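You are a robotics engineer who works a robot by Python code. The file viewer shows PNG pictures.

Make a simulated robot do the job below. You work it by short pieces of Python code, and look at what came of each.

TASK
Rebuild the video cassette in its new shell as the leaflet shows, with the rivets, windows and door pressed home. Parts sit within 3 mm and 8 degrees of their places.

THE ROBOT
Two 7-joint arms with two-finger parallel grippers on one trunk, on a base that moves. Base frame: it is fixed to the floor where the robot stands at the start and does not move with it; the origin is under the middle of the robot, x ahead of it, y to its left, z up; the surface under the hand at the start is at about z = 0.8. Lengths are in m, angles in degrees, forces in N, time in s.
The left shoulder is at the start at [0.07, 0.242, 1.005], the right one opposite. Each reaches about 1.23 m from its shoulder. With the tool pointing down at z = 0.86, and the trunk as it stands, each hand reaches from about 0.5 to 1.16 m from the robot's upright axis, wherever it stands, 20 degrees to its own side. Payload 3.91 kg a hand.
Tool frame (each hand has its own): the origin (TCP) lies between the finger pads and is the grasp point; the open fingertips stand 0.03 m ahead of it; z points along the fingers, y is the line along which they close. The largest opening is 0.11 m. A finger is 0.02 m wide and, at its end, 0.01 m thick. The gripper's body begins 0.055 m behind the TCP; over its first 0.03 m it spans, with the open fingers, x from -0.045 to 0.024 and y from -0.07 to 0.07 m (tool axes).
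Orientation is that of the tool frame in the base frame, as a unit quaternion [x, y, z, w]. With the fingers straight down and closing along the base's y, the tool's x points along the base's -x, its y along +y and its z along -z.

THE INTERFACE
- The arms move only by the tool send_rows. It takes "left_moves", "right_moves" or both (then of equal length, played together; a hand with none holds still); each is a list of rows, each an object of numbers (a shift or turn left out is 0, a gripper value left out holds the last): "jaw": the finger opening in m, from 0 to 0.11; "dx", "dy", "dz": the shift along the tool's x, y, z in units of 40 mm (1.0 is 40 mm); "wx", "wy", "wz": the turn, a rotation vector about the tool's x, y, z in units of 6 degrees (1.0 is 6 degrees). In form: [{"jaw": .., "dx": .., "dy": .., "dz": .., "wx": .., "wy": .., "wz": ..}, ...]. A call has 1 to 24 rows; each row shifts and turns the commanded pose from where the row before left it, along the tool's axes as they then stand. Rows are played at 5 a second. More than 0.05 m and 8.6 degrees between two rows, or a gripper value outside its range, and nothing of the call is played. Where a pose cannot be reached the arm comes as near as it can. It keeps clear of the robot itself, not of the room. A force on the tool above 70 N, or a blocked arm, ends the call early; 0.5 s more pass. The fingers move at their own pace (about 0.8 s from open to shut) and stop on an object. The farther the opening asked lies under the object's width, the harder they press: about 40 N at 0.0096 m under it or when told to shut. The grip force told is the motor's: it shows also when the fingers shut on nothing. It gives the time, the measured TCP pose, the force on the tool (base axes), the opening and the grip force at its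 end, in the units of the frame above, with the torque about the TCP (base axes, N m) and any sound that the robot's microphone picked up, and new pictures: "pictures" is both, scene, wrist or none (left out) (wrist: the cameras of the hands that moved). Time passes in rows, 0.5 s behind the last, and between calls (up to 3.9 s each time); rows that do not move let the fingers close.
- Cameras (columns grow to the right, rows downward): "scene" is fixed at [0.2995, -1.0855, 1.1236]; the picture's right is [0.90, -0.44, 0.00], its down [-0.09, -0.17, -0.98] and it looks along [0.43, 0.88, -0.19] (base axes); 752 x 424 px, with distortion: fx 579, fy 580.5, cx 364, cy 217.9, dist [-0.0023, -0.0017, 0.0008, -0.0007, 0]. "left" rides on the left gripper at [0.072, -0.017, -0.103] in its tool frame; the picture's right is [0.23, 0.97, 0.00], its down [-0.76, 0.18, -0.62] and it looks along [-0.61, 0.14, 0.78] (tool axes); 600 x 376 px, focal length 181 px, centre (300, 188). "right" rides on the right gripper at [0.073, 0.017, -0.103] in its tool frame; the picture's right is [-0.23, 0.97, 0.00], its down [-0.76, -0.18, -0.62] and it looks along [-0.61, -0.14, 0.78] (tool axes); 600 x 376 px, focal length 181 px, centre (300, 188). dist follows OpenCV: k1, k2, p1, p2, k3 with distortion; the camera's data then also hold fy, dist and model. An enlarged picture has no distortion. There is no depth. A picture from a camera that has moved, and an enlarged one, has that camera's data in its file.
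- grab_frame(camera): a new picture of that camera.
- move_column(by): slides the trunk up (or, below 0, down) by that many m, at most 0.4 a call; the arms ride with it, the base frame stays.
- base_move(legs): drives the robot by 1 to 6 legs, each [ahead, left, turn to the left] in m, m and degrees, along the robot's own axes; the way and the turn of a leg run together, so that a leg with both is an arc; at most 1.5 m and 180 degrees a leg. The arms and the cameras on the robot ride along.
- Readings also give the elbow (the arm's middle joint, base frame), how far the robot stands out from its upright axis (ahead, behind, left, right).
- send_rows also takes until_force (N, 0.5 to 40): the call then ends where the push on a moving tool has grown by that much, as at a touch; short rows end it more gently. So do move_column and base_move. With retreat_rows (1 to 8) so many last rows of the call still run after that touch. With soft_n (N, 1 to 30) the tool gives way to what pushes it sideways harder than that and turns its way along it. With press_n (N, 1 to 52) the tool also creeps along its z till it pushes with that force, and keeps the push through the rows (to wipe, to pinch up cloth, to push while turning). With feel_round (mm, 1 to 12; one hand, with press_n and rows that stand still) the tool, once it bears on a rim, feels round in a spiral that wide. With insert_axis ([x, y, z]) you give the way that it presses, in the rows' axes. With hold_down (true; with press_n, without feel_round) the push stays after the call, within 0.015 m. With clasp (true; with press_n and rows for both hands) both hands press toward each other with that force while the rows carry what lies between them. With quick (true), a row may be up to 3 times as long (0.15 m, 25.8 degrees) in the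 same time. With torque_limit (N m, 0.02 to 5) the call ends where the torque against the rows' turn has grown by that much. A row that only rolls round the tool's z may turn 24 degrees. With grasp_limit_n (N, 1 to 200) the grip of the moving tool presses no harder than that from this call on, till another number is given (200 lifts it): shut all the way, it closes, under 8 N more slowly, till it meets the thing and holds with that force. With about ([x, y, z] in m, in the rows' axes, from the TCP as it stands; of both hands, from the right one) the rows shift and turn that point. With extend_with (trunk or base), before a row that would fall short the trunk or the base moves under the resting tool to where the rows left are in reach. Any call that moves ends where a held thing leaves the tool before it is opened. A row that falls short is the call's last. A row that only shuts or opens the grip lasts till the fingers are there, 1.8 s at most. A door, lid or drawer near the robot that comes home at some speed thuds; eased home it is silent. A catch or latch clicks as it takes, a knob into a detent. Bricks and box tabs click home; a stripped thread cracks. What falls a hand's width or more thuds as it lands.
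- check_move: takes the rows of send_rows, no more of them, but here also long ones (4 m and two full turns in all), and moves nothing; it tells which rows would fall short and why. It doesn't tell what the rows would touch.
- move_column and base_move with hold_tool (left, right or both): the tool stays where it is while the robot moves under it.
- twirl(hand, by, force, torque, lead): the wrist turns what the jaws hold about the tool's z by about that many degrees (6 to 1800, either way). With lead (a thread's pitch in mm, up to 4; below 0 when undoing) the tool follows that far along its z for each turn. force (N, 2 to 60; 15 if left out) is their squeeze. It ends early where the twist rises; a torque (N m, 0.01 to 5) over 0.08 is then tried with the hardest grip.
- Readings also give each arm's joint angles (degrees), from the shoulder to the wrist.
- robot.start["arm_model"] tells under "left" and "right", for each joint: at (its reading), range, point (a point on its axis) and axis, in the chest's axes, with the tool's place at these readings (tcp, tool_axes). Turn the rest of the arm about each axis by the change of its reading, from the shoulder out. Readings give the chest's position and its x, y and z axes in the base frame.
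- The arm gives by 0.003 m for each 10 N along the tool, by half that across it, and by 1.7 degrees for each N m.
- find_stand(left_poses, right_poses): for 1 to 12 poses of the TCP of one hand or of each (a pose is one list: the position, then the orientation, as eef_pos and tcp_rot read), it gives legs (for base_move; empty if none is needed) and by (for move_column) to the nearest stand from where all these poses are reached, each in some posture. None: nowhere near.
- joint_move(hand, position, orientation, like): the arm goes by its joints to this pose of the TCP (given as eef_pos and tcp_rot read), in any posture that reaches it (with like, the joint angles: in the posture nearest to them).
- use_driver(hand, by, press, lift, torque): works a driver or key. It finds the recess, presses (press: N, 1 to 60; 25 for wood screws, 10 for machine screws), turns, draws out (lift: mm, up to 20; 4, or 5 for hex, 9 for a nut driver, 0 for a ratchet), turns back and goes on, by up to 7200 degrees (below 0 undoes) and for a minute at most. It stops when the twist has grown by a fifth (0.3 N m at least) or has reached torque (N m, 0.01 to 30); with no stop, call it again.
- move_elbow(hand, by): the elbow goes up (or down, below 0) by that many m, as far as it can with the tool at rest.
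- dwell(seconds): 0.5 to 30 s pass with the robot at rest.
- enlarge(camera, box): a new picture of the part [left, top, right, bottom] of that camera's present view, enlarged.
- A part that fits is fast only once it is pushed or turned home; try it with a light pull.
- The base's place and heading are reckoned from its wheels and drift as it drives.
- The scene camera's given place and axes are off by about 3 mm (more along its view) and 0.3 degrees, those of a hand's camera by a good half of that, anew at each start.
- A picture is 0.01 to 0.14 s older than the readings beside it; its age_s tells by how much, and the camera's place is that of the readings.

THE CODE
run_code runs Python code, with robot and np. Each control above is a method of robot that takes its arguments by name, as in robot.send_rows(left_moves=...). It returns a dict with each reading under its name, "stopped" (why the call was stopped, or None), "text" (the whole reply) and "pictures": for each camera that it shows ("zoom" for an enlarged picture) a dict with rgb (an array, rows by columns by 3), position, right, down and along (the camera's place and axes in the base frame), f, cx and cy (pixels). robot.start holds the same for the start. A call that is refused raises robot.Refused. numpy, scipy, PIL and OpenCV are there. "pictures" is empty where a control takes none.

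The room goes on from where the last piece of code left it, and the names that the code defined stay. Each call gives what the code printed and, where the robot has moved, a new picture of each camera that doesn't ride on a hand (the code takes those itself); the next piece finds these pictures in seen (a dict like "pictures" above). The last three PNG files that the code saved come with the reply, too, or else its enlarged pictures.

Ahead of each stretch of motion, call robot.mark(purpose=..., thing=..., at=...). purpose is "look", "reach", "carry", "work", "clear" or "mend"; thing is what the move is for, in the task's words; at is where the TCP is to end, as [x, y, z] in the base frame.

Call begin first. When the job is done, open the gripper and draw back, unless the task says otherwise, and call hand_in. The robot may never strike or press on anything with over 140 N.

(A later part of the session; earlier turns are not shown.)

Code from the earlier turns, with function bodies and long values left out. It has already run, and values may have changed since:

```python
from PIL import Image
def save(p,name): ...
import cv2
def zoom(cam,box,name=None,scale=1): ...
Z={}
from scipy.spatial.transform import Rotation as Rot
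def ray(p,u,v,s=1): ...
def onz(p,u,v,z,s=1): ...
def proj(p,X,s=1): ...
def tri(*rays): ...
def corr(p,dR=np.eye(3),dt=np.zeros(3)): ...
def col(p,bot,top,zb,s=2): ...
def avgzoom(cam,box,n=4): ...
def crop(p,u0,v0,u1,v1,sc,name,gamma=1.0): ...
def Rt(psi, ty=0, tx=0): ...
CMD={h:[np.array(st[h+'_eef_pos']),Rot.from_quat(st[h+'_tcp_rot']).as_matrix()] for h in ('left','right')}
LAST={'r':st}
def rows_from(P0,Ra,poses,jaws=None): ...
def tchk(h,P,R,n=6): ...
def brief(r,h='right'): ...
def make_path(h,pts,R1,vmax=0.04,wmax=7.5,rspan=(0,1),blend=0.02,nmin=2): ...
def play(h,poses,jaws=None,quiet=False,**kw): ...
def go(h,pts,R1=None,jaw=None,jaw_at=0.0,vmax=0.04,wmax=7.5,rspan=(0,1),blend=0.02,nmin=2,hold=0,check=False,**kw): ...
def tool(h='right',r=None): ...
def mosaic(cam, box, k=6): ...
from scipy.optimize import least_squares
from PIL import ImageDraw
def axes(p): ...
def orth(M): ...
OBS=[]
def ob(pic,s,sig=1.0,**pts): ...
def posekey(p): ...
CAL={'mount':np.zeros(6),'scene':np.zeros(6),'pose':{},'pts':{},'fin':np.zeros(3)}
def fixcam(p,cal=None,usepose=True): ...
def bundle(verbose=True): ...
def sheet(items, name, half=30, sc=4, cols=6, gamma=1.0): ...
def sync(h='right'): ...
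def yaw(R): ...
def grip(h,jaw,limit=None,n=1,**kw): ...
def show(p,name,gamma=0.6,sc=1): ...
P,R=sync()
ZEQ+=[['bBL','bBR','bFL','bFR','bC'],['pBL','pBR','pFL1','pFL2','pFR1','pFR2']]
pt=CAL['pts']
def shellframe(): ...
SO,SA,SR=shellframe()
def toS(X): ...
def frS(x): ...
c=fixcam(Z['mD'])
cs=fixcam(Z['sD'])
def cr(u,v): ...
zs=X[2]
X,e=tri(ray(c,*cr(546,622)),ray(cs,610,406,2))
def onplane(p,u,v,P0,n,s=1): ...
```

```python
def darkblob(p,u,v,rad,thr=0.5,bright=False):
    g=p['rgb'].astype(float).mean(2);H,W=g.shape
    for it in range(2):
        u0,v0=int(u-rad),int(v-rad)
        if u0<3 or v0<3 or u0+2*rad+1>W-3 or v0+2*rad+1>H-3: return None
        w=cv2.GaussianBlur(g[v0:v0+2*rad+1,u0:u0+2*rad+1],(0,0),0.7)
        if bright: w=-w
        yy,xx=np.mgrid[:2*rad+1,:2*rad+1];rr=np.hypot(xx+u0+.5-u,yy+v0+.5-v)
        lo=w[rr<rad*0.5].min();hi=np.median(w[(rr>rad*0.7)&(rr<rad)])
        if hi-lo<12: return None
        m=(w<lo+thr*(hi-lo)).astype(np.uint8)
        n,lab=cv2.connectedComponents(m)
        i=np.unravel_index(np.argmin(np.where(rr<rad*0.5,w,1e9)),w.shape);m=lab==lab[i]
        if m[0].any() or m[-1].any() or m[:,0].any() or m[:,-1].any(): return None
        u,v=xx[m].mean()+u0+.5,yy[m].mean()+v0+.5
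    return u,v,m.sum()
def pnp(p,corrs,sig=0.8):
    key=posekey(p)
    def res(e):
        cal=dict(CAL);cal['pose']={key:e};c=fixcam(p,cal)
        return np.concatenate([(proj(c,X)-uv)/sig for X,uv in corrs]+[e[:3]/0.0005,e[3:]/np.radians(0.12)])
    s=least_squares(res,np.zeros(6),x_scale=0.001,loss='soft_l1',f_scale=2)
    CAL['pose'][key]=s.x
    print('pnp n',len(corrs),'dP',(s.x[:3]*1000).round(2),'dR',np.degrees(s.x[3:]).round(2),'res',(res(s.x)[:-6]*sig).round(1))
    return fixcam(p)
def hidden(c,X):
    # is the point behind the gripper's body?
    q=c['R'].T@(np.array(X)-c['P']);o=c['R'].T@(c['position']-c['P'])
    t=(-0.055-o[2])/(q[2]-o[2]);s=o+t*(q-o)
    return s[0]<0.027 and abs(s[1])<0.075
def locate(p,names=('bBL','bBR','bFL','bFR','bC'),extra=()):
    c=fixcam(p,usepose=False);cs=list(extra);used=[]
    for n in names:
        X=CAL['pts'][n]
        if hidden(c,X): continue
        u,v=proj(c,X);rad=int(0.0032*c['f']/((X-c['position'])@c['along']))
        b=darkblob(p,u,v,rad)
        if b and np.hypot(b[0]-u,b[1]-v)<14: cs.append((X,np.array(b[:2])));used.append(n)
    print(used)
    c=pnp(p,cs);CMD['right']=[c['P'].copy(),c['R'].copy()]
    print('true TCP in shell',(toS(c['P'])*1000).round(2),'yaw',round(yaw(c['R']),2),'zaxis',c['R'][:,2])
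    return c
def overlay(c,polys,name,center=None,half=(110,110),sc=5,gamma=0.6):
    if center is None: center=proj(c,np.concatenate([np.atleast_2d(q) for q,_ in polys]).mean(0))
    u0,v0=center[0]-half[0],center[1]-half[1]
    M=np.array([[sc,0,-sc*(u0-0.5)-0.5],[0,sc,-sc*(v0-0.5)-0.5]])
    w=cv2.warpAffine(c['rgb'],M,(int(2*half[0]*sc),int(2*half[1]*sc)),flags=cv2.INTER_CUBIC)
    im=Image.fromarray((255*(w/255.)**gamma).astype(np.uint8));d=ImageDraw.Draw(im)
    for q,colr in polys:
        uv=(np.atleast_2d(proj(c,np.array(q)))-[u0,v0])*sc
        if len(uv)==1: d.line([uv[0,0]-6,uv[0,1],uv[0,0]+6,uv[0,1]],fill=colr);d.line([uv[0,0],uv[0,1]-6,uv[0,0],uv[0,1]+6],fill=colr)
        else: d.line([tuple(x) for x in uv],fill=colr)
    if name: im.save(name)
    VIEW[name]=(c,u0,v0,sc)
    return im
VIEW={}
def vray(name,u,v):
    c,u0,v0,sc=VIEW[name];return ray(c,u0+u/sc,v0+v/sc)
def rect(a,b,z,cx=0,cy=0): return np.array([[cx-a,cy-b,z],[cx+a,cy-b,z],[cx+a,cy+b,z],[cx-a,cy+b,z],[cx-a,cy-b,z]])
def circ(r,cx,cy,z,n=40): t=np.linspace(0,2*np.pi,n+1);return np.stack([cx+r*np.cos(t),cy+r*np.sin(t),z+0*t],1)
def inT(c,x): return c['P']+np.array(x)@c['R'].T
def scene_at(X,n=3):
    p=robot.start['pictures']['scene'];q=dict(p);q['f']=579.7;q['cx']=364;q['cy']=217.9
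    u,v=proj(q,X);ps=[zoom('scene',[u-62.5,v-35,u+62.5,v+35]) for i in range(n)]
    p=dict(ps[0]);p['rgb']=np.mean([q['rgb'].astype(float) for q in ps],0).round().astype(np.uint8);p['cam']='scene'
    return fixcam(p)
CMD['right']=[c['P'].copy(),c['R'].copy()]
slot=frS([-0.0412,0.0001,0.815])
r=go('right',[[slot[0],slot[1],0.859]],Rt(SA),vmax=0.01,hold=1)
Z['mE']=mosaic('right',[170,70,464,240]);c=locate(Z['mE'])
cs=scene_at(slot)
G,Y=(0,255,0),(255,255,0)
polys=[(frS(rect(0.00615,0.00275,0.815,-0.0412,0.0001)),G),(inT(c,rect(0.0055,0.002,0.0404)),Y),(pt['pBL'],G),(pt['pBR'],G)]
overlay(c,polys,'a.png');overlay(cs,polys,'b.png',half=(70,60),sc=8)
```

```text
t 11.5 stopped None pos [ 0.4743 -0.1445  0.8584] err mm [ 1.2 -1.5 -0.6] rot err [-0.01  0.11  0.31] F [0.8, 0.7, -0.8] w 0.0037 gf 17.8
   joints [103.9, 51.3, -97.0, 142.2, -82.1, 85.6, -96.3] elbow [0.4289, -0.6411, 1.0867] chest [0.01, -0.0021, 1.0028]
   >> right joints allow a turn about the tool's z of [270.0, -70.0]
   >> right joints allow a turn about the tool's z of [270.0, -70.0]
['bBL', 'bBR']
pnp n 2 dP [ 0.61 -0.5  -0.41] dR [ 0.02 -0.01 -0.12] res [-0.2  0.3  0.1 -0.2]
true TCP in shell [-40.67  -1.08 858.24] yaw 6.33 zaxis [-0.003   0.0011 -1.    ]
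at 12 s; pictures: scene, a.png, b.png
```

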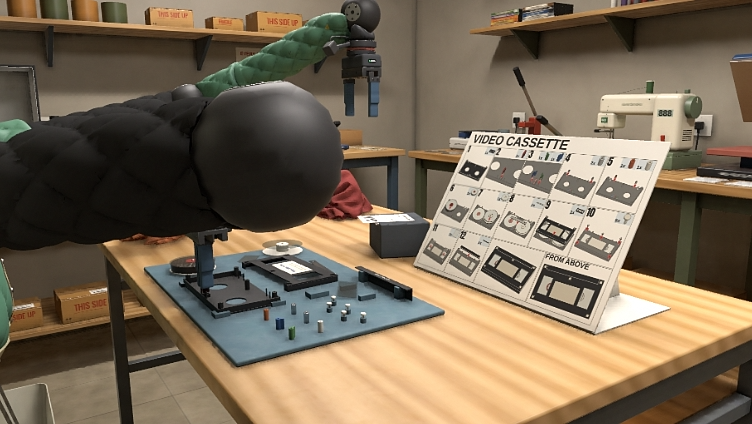

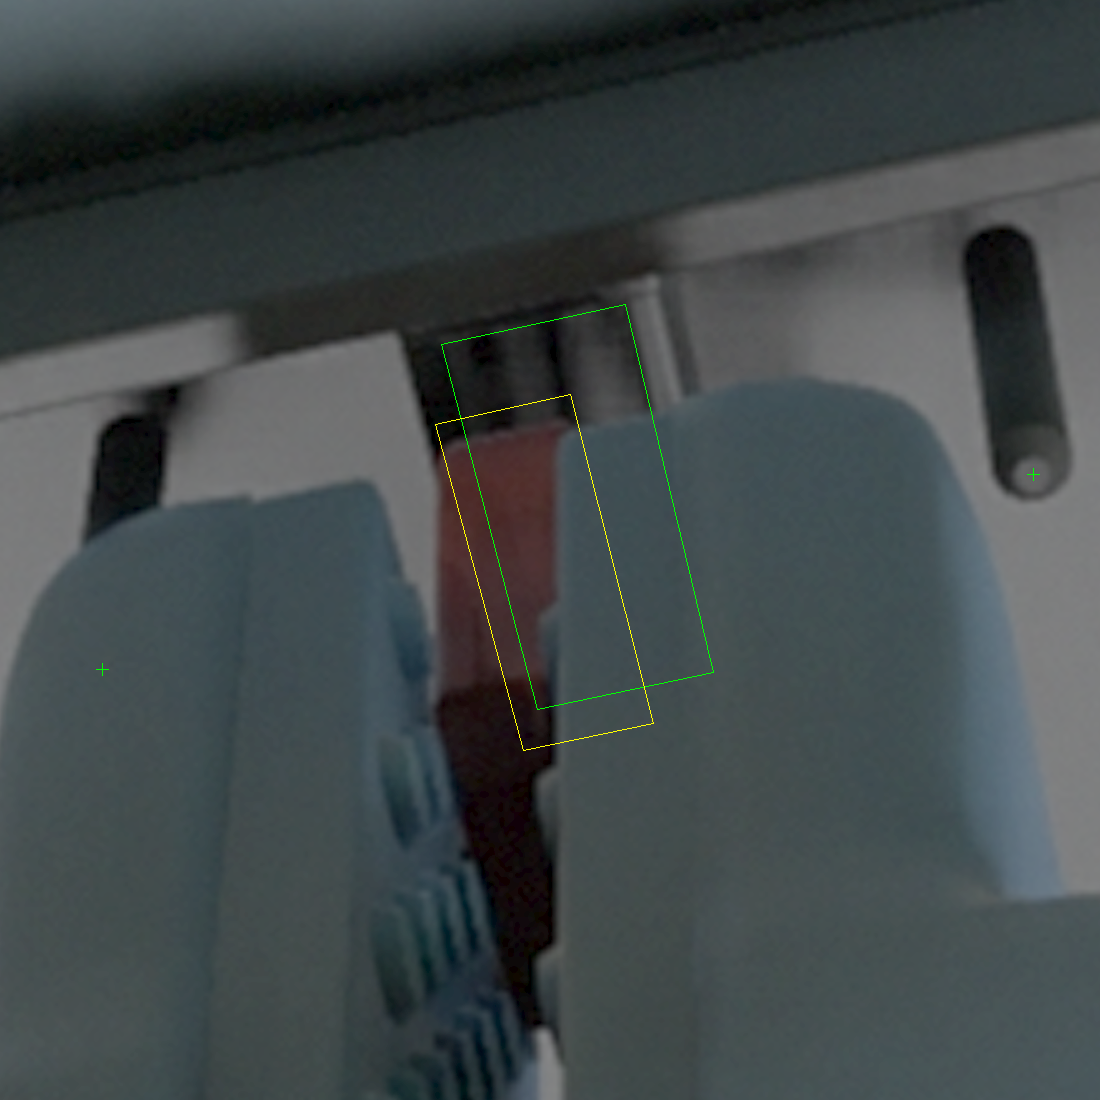

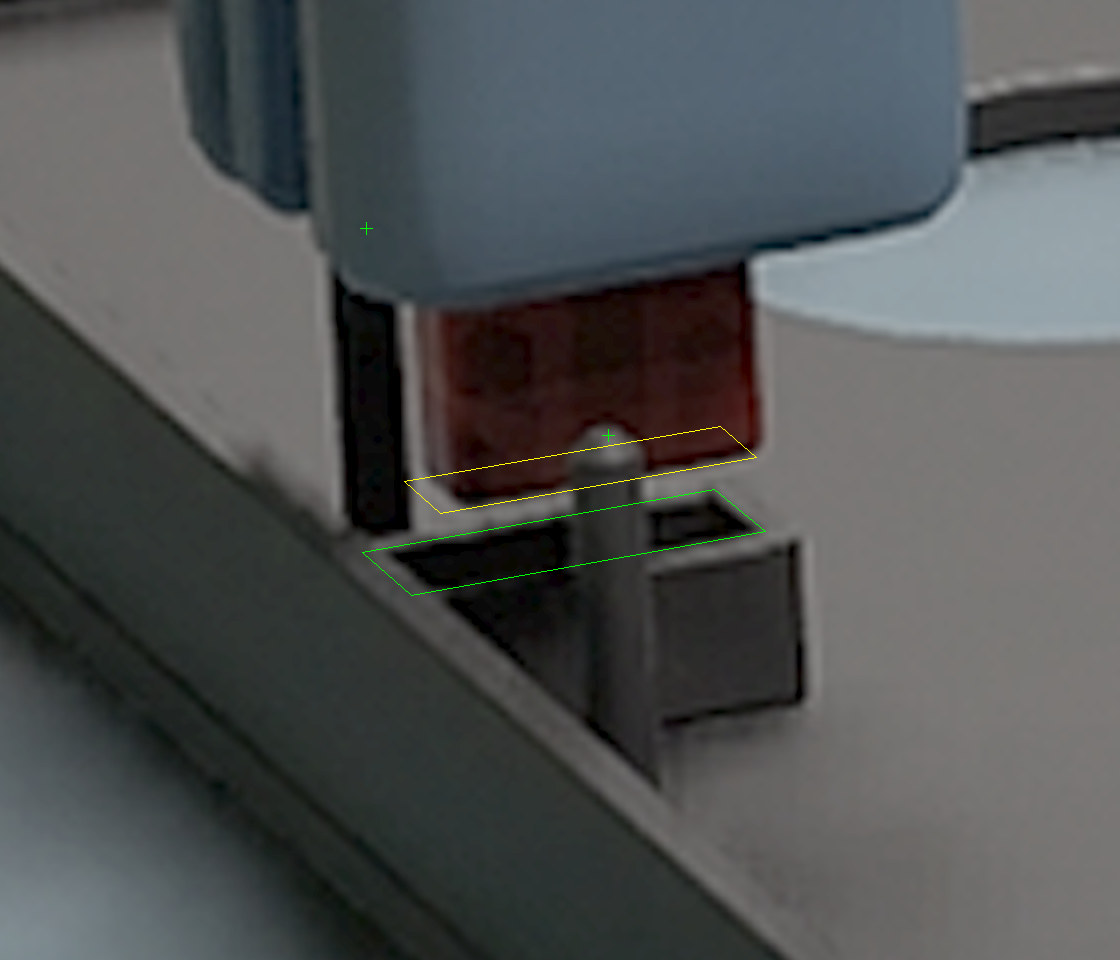

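```python
def look(box=[170,70,464,240],**kw):
    p=mosaic('right',box);return locate(p,**kw)
def lev(c):
    cs=scene_at(slot)
    polys=[(frS(rect(0.00615,0.00275,0.815,-0.0412,0.0001)),G),(inT(c,rect(0.0055,0.002,0.0402,-0.0003)),Y),(pt['pBL'],G),(pt['pBR'],G)]
    overlay(c,polys,'a.png');overlay(cs,polys,'b.png',half=(70,60),sc=8)
T=frS([-0.0414,0.0001,0.8568])
r=go('right',[T],Rt(SA),vmax=0.01,hold=2)
c=look();lev(c)
```

```text
t 12.4 stopped None pos [ 0.472  -0.1446  0.8578] err mm [-0.9 -1.6  1. ] rot err [-0.01  0.11  0.31] F [0.3, -0.4, 0.4] w 0.0037 gf 17.6
   joints [103.9, 51.2, -97.1, 142.4, -82.2, 85.5, -96.0] elbow [0.4277, -0.645, 1.0884] chest [0.01, -0.0021, 1.0028]
   >> right joints allow a turn about the tool's z of [270.0, -70.0]
   >> right_mean force [0.2, 0.18, 0.05]
   >> right joints allow a turn about the tool's z of [270.0, -70.0]
['bBR']
pnp n 1 dP [1.23 0.45 0.19] dR [-0.   -0.03  0.07] res [0.2 0.3]
true TCP in shell [-42.61   0.8  858.39] yaw 6.45 zaxis [-0.0022 -0.0003 -1.    ]
at 12 s; pictures: scene, a.png, b.png
```

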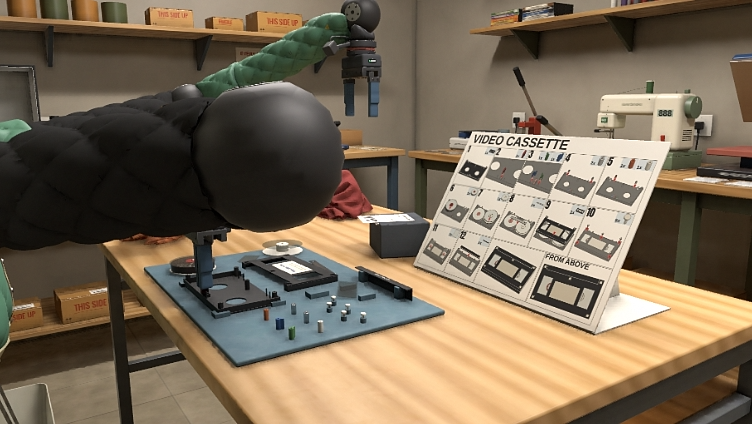

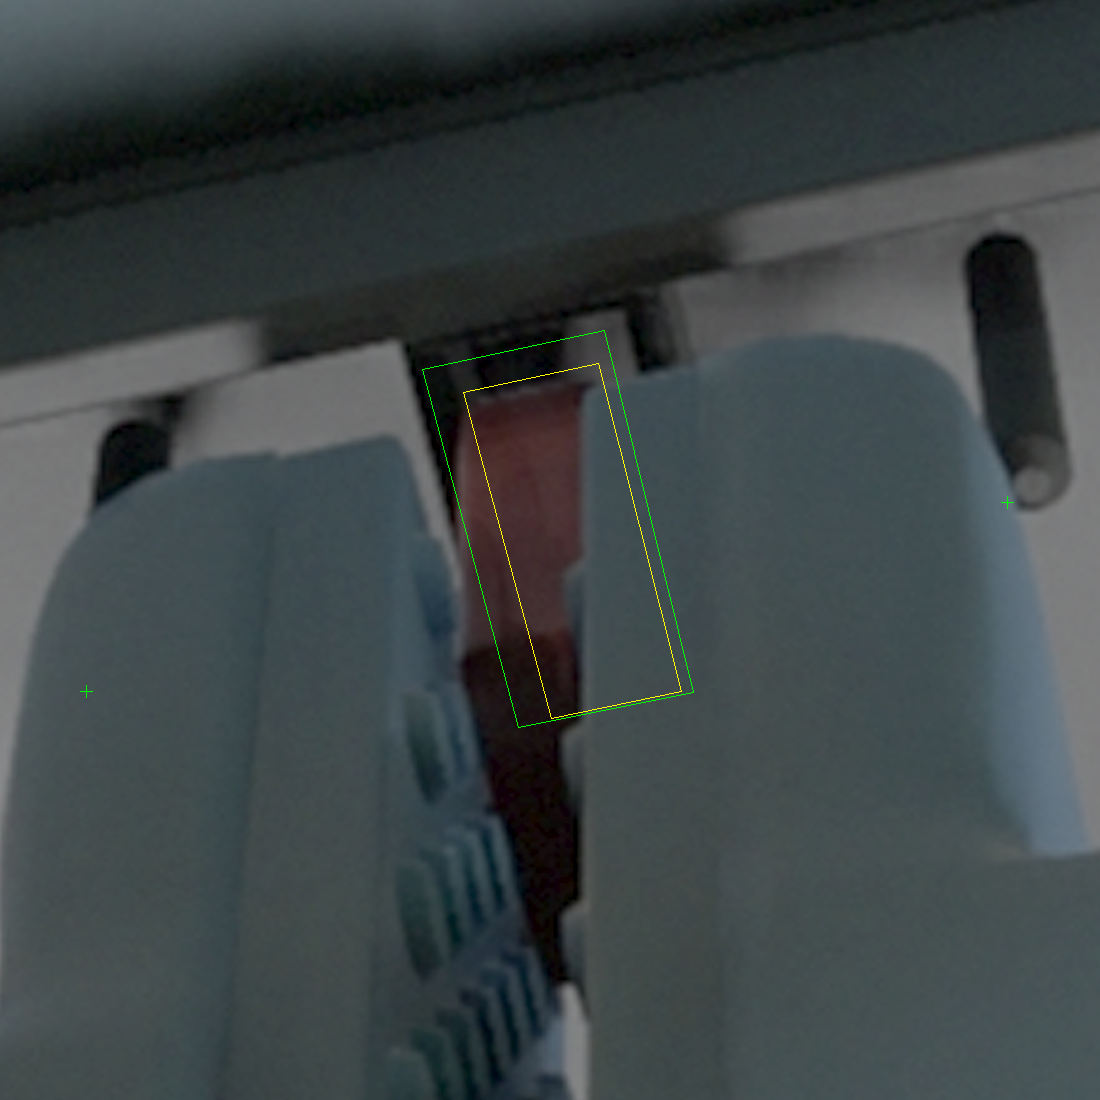

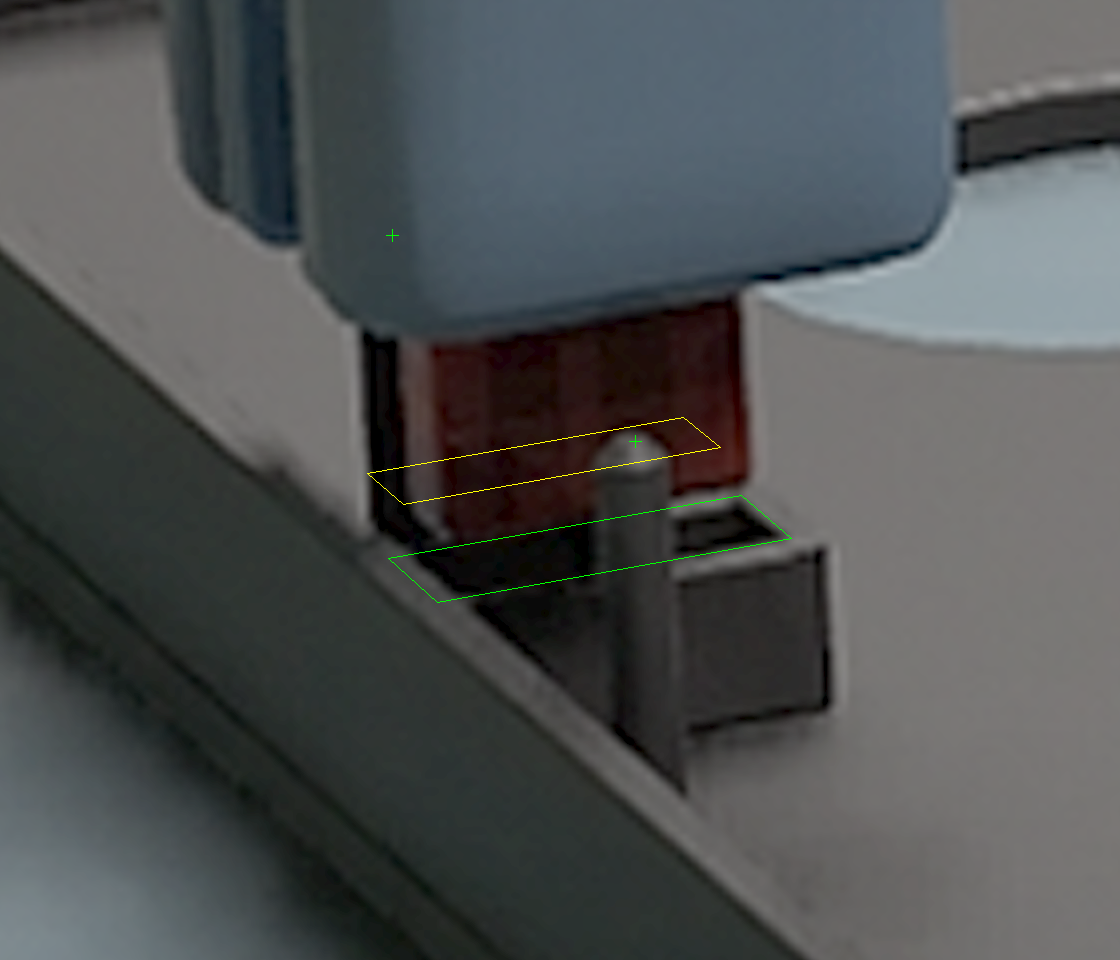

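```python
def pnp(p,corrs,sig=0.8,scn=(),prior=None):
    key=posekey(p)
    def res(e):
        cal=dict(CAL);cal['pose']={key:e};c=fixcam(p,cal)
        r=[(proj(c,X)-uv)/sig for X,uv in corrs]+[(proj(cs_,inT(c,x))-uv)/0.6 for cs_,x,uv in scn]+[e[:3]/0.0007,e[3:]/np.radians(0.18)]
        if prior is not None: r+=[(c['P']-prior[0])/prior[2],Rot.from_matrix(c['R']@prior[1].T).as_rotvec()/np.radians(0.3)]
        return np.concatenate(r)
    s=least_squares(res,np.zeros(6),x_scale=0.001,loss='soft_l1',f_scale=2)
    CAL['pose'][key]=s.x
    sd=np.sqrt(np.diag(np.linalg.inv(s.jac.T@s.jac)))
    print('pnp n',len(corrs),'dP',(s.x[:3]*1000).round(2),'sd',(sd[:3]*1000).round(2),'dR',np.degrees(s.x[3:]).round(2),'res',(res(s.x)[:2*len(corrs)+2*len(scn)]*sig).round(1))
    return fixcam(p)
FEAT={k:('dark',0.0034) for k in ('bBL','bBR','bFL','bFR','bC')}
FEAT.update({k:('tip',0.0011) for k in ('pBL','pBR','pFL1','pFL2','pFR1','pFR2')})
def fing_hidden(c,X,w):
    q=c['R'].T@(np.array(X)-c['P']);o=c['R'].T@(c['position']-c['P'])
    for z in np.linspace(-0.055,min(0.03,q[2]),30):
        s=o+(z-o[2])/(q[2]-o[2])*(q-o)
        th=0.0115 if z>0.005 else 0.015
        if abs(s[0])<0.0115+(0.002 if z<0.005 else 0) and w/2-0.001<abs(s[1])<w/2+th: return True
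    return False
def detect(p,c,n,search):
    kind,rm=FEAT[n];X=CAL['pts'][n]
    u,v=proj(c,X);k=c['f']/((X-c['position'])@c['along'])
    g=p['rgb'].astype(np.float32).mean(2);H,W=g.shape
    if not(20<u<W-20 and 20<v<H-20): return None
    if kind=='dark':
        b=darkblob(p,u,v,int(rm*k)) or darkblob(p,u,v,int(rm*k*1.25)) or darkblob(p,u,v,int(rm*k*0.8))
        if b and np.hypot(b[0]-u,b[1]-v)<search and 0.3<b[2]/(np.pi*(0.0018*k)**2)<1.6: return np.array(b[:2])
        return None
    s=0.0004*k
    u0,v0=int(u)-19,int(v)-19;w=g[v0:v0+39,u0:u0+39]
    d=cv2.GaussianBlur(w,(0,0),s*0.7)-cv2.GaussianBlur(w,(0,0),s*1.3)
    yy,xx=np.mgrid[:39,:39];m=np.hypot(xx+u0+.5-u,yy+v0+.5-v)<search
    i,j=np.unravel_index(np.argmax(np.where(m,d,-99)),d.shape)
    if d[i,j]<1.2 or not(d[i,j]>=d[i-1:i+2,j-1:j+2].max()): return None
    dx=(d[i,j-1]-d[i,j+1])/(2*(d[i,j-1]-2*d[i,j]+d[i,j+1]));dy=(d[i-1,j]-d[i+1,j])/(2*(d[i-1,j]-2*d[i,j]+d[i+1,j]))
    return np.array([j+dx+u0+.5,i+dy+v0+.5])
def locate(p,extra=(),scn=(),prior=None,skip=(),setcmd=True):
    CAL['pose'].pop(posekey(p),None)
    c=fixcam(p);w=LAST['r']['right_grip_width']
    for it,search in enumerate((14,3.5)):
        cs=list(extra);used=[]
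        for n in FEAT:
            if n in skip or (it==0 and FEAT[n][0]=='tip'): continue
            X=CAL['pts'][n]
            if hidden(c,X) or fing_hidden(c,X,w): continue
            b=detect(p,c,n,search)
            if b is not None: cs.append((X,b));used.append(n)
        print(used,end=' ')
        c=pnp(p,cs,scn=scn,prior=prior)
    c['used']=dict(zip(used,[x[1] for x in cs[len(extra):]]))
    print('true TCP in shell',(toS(c['P'])*1000).round(2),'vs cmd',((c['P']-CMD['right'][0])@SR*1000).round(2),'yaw',round(yaw(c['R']),2),'zaxis',c['R'][:,2])
    if setcmd: CMD['right']=[c['P'].copy(),c['R'].copy()]
    return c
CMD['right']=[T.copy(),Rt(SA)]
Z['mF']=mosaic('right',[130,70,520,240]);c=locate(Z['mF'],prior=(T,Rt(SA),0.0006));lev(c)
show(Z['mF'],'c.png',sc=0.7)
```

```text
['bBR'] pnp n 1 dP [ 1.88 -0.09 -0.66] sd [0.33 0.31 0.43] dR [-0.02 -0.05 -0.01] res [-0.   0.1]
['bBR'] pnp n 1 dP [ 1.88 -0.09 -0.66] sd [0.33 0.31 0.43] dR [-0.02 -0.05 -0.01] res [-0.   0.1]
true TCP in shell [-42.02   0.19 857.55] vs cmd [-0.62  0.09  0.75] yaw 6.36 zaxis [-0.0018 -0.0006 -1.    ]
at 12 s; pictures: a.png, b.png, c.png
```

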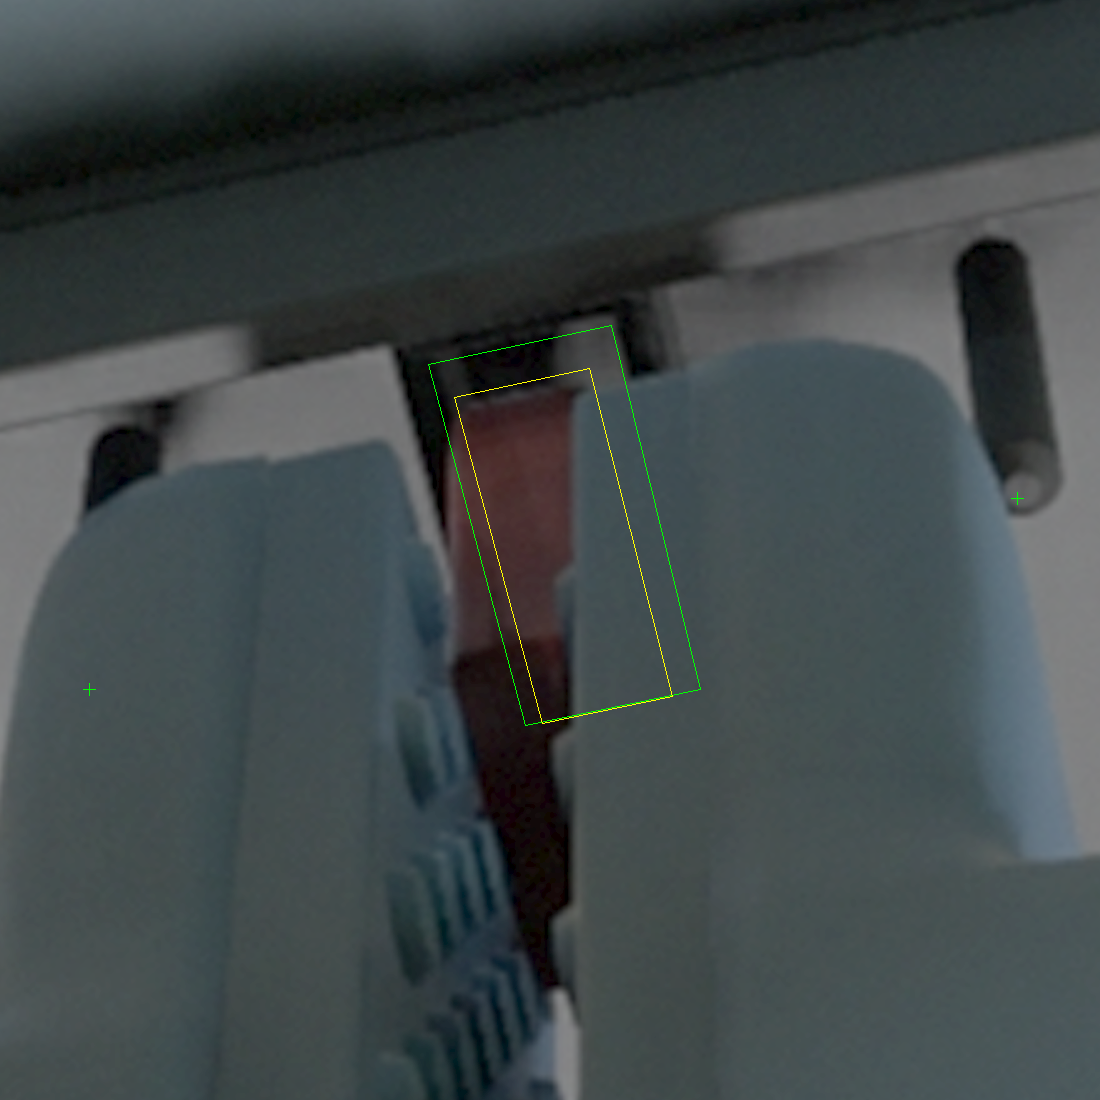

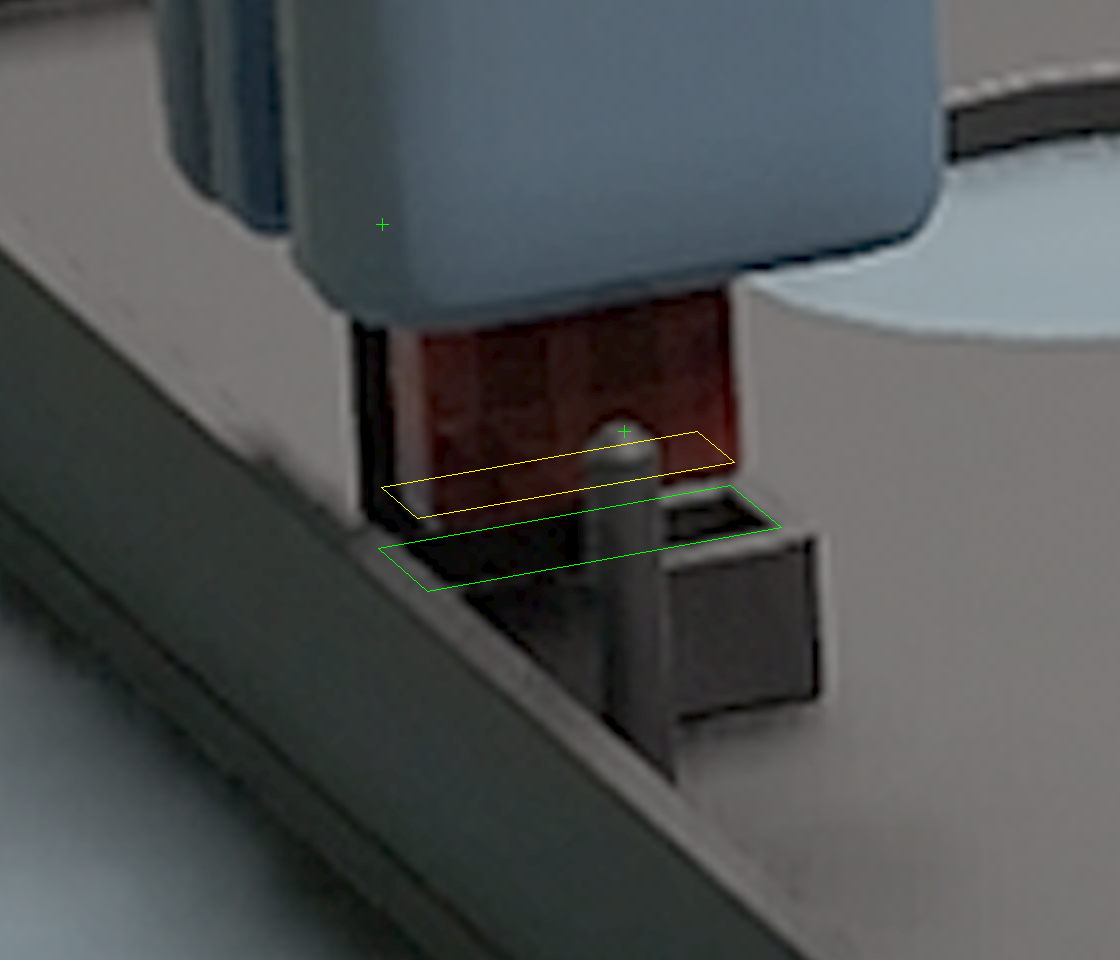

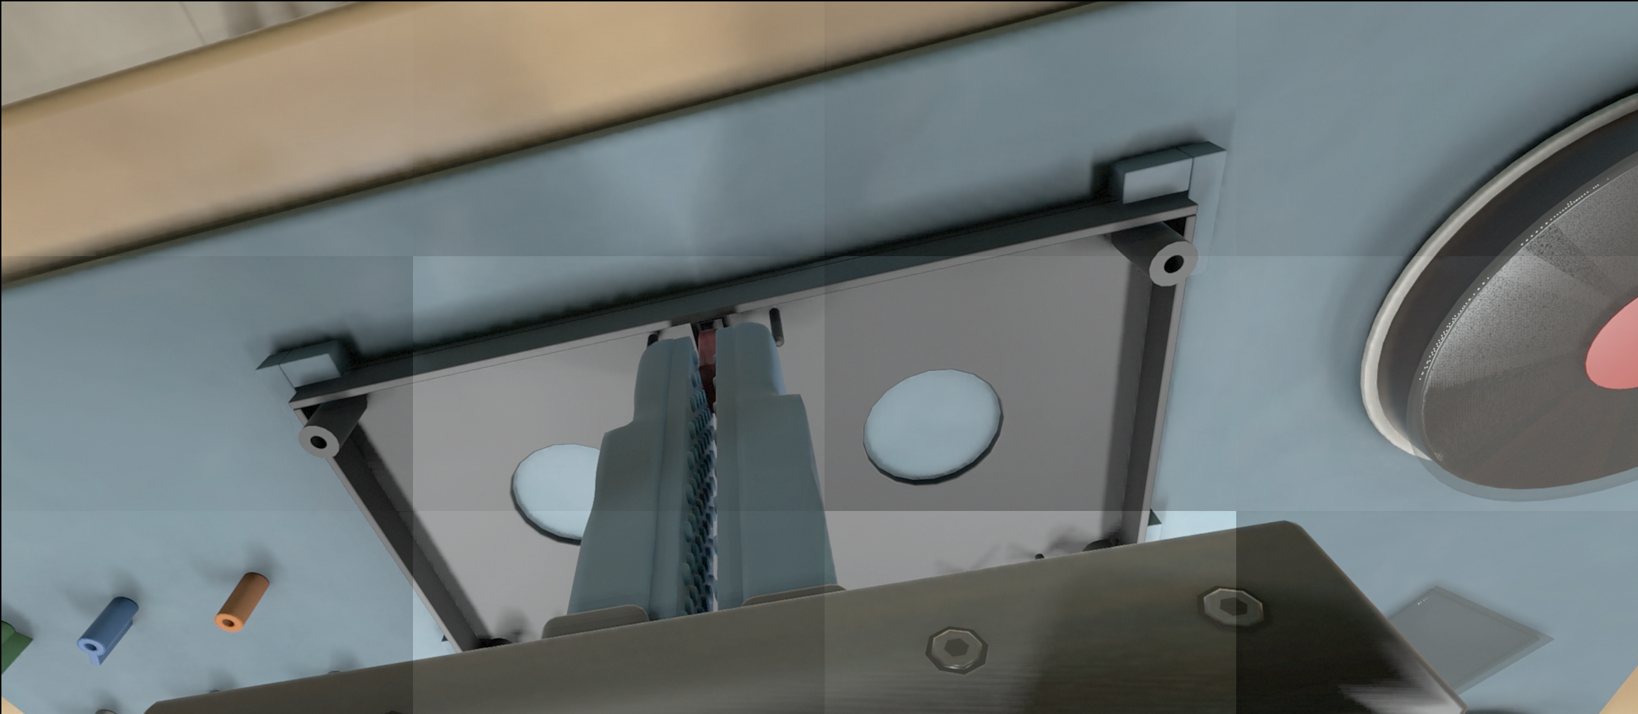

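```python
def ortho(c,X,half,res,ang=0,Rp=None):
    # top view (rows: -forward, cols: -left) of the plane through X
    hx,hy=(half,half) if np.isscalar(half) else half
    Rp=Rot.from_euler('z',ang,degrees=True).as_matrix() if Rp is None else Rp
    nu,nv=int(round(2*hy/res))+1,int(round(2*hx/res))+1
    uu,vv=np.meshgrid(np.arange(nu),np.arange(nv))
    f=hx-vv*res;l=hy-uu*res
    Xw=np.array(X)+f[...,None]*Rp[:,0]+l[...,None]*Rp[:,1]
    uv=proj(c,Xw).astype(np.float32)-0.5
    im=cv2.remap(c['rgb'],uv[...,0],uv[...,1],cv2.INTER_CUBIC)
    return im,(lambda u,v:np.array(X)+(hx-v*res)*Rp[:,0]+(hy-u*res)*Rp[:,1])
FEAT={k:(0.0017,0.0033,-1) for k in ('bBL','bBR','bFL','bFR','bC')}
FEAT.update({k:(0.00055,0.00095,1) for k in ('pBL','pBR','pFL1','pFL2','pFR1','pFR2')})
FEAT.update({k:(0.0014,0.0028,-1) for k in ('orange','blue','green','white')})
def match(c,X,ri,ro,sgn,search,res=0.00005,minq=0.6):
    im,back=ortho(c,X,ro+search,res)
    if (im.max(2)==0).mean()>0.02: return None
    g=im.astype(np.float32).mean(2)
    n=int(round(ro/res));yy,xx=np.mgrid[-n:n+1,-n:n+1];rr=np.hypot(xx,yy)*res
    t=(sgn*np.clip((ri-rr)/0.0002+0.5,0,1)).astype(np.float32);m=(rr<=ro).astype(np.float32)
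    s=np.nan_to_num(cv2.matchTemplate(g,t,cv2.TM_CCOEFF_NORMED,mask=m),nan=0,posinf=0,neginf=0)
    i,j=np.unravel_index(np.argmax(s),s.shape)
    if s[i,j]<minq or i in(0,s.shape[0]-1) or j in(0,s.shape[1]-1): return None
    w=np.clip(s-(s[i,j]-0.03),0,None);nl,lab=cv2.connectedComponents((w>0).astype(np.uint8));w=w*(lab==lab[i,j])
    yy,xx=np.mgrid[:s.shape[0],:s.shape[1]]
    return back((w*xx).sum()/w.sum()+n,(w*yy).sum()/w.sum()+n),s[i,j]
def locate(p,extra=(),scn=(),prior=None,skip=(),setcmd=True):
    CAL['pose'].pop(posekey(p),None)
    c=fixcam(p);w=LAST['r']['right_grip_width']
    for it,search in enumerate((0.003,0.0007)):
        cs=list(extra);used=[]
        for n,(ri,ro,sg) in FEAT.items():
            if n in skip or (it==0 and ri<0.001): continue
            X=CAL['pts'][n]
            if hidden(c,X) or fing_hidden(c,X,w): continue
            b=match(c,X,ri,ro,sg,search,minq=0.75 if ri>0.001 else 0.65)
            if b is not None: cs.append((X,proj(c,b[0])));used.append(n)
        if it: print(used,end=' ')
        import io,contextlib
        with contextlib.redirect_stdout(io.StringIO()) if it==0 else contextlib.nullcontext():
            c=pnp(p,cs,scn=scn,prior=prior)
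    c['used']=dict(zip(used,[x[1] for x in cs[len(extra):]]))
    print('true TCP in shell',(toS(c['P'])*1000).round(2),'vs cmd',((c['P']-CMD['right'][0])@SR*1000).round(2),'yaw',round(yaw(c['R']),2),'zaxis',c['R'][:,2])
    if setcmd: CMD['right']=[c['P'].copy(),c['R'].copy()]
    return c
for k in ('mD','mE'):
    c=locate(Z[k],setcmd=False)
    ob(k,1,0.7,**c['used'])
CMD['right']=[T.copy(),Rt(SA)]
c=locate(Z['mF'],prior=(T,Rt(SA),0.0007));lev(c);ob('mF',1,0.7,**c['used'])
```

```text
['pBL', 'pBR', 'orange', 'blue'] pnp n 4 dP [-0.17 -0.09  0.15] sd [0.24 0.14 0.44] dR [ 0.01  0.03 -0.19] res [ 0.3  0.  -0.3  0.1  0.7  0.1 -0.6 -0.3]
true TCP in shell [-41.02   3.37 881.34] vs cmd [ 1.    3.18 23.8 ] yaw 5.99 zaxis [-0.0039 -0.0058 -1.    ]
['orange'] pnp n 1 dP [-0.08 -0.04 -0.04] sd [0.52 0.52 0.52] dR [ 0.    0.01 -0.02] res [-0. -0.]
true TCP in shell [-41.31  -0.55 858.62] vs cmd [ 0.71 -0.74  1.07] yaw 6.43 zaxis [-0.0034  0.0008 -1.    ]
['orange', 'blue'] pnp n 2 dP [ 1.58  0.17 -0.62] sd [0.48 0.38 0.43] dR [ 0.01 -0.06 -0.05] res [ 0.5  0.4 -0.4 -0.3]
true TCP in shell [-42.28   0.48 857.59] vs cmd [-0.88  0.38  0.79] yaw 6.32 zaxis [-0.0017 -0.0002 -1.    ]
at 12 s; pictures: a.png, b.png
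```

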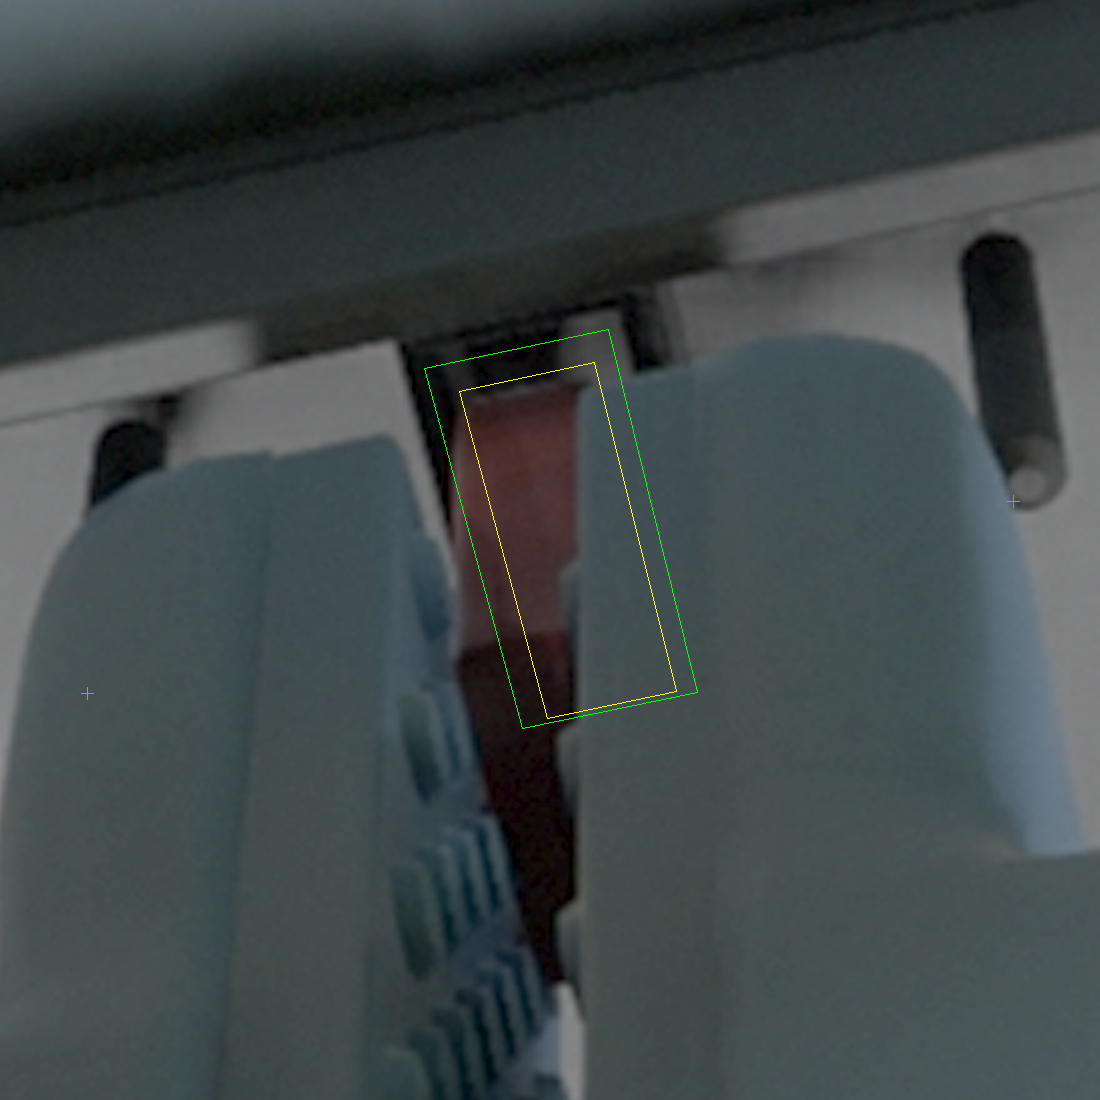

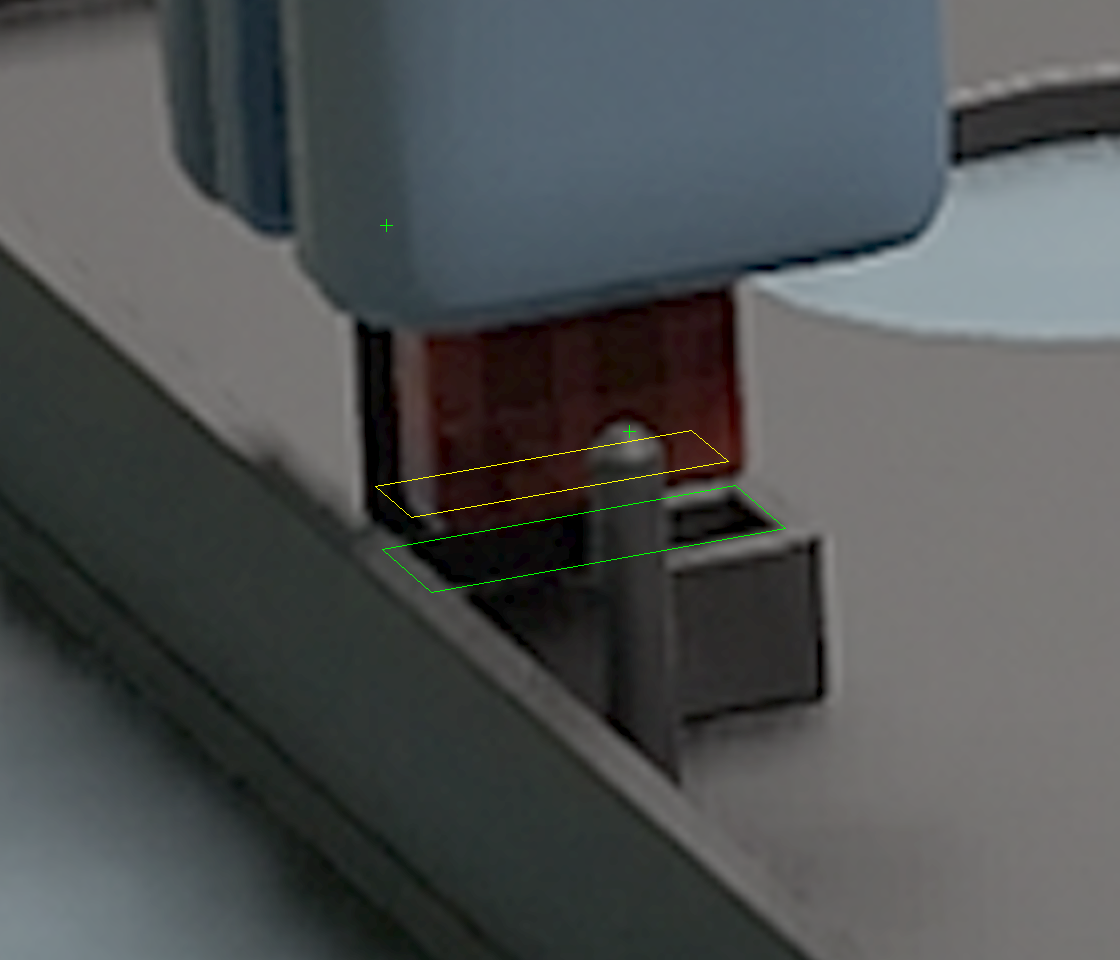

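```python
def match(c,X,ri,ro,sgn,search,res=0.00005,minq=0.6):
    H,W=c['rgb'].shape[:2]
    if (np.array(X)-c['position'])@c['along']<0.02: return None
    uv=proj(c,circ(ro,*X,8))
    if uv.min()<4 or uv[:,0].max()>W-4 or uv[:,1].max()>H-4: return None
    im,back=ortho(c,X,ro+search,res)
    g=im.astype(np.float32).mean(2)
    n=int(round(ro/res));yy,xx=np.mgrid[-n:n+1,-n:n+1];rr=np.hypot(xx,yy)*res
    t=(sgn*np.clip((ri-rr)/0.0002+0.5,0,1)).astype(np.float32);m=(rr<=ro).astype(np.float32)
    s=np.nan_to_num(cv2.matchTemplate(g,t,cv2.TM_CCOEFF_NORMED,mask=m),nan=0,posinf=0,neginf=0)
    s[s>1.001]=0
    i,j=np.unravel_index(np.argmax(s),s.shape)
    if s[i,j]<minq or i in(0,s.shape[0]-1) or j in(0,s.shape[1]-1): return None
    w=np.clip(s-(s[i,j]-0.03),0,None);nl,lab=cv2.connectedComponents((w>0).astype(np.uint8));w=w*(lab==lab[i,j])
    yy,xx=np.mgrid[:s.shape[0],:s.shape[1]]
    return back((w*xx).sum()/w.sum()+n,(w*yy).sum()/w.sum()+n),s[i,j]
for k in ('mD','mE'):
    c=locate(Z[k],setcmd=False)
    ob(k,1,0.7,**c['used'])
CMD['right']=[T.copy(),Rt(SA)]
c=locate(Z['mF'],prior=(T,Rt(SA),0.0007));lev(c);ob('mF',1,0.7,**c['used'])
```

```text
['bBL', 'bBR', 'pBL', 'pBR', 'orange', 'blue'] pnp n 6 dP [-0.25 -0.09  0.27] sd [0.17 0.13 0.16] dR [ 0.03  0.03 -0.17] res [ 0.1 -0.2  0.1 -0.1  0.1  0.3 -0.4  0.3  0.7  0.1 -0.7 -0.3]
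true TCP in shell [-41.1    3.38 881.47] vs cmd [ 1.18  2.9  23.88] yaw 6.01 zaxis [-0.004  -0.0053 -1.    ]
['bBL', 'bBR', 'orange'] pnp n 3 dP [ 0.61 -0.53 -0.44] sd [0.12 0.19 0.14] dR [ 0.05 -0.   -0.1 ] res [-0.1  0.1 -0.  -0.1  0.1 -0. ]
true TCP in shell [-40.67  -1.11 858.22] vs cmd [ 1.61 -1.59  0.63] yaw 6.34 zaxis [-0.0032  0.0016 -1.    ]
['bBL', 'bBR', 'orange', 'blue'] pnp n 4 dP [ 2.16 -0.26 -0.85] sd [0.11 0.14 0.13] dR [ 0.03 -0.01 -0.1 ] res [-0.1  0.1 -0.1  0.3  0.8  0.  -0.5 -0.4]
true TCP in shell [-41.76  -0.01 857.36] vs cmd [-0.36 -0.11  0.56] yaw 6.27 zaxis [-0.0025  0.0003 -1.    ]
at 12 s; pictures: a.png, b.png
```

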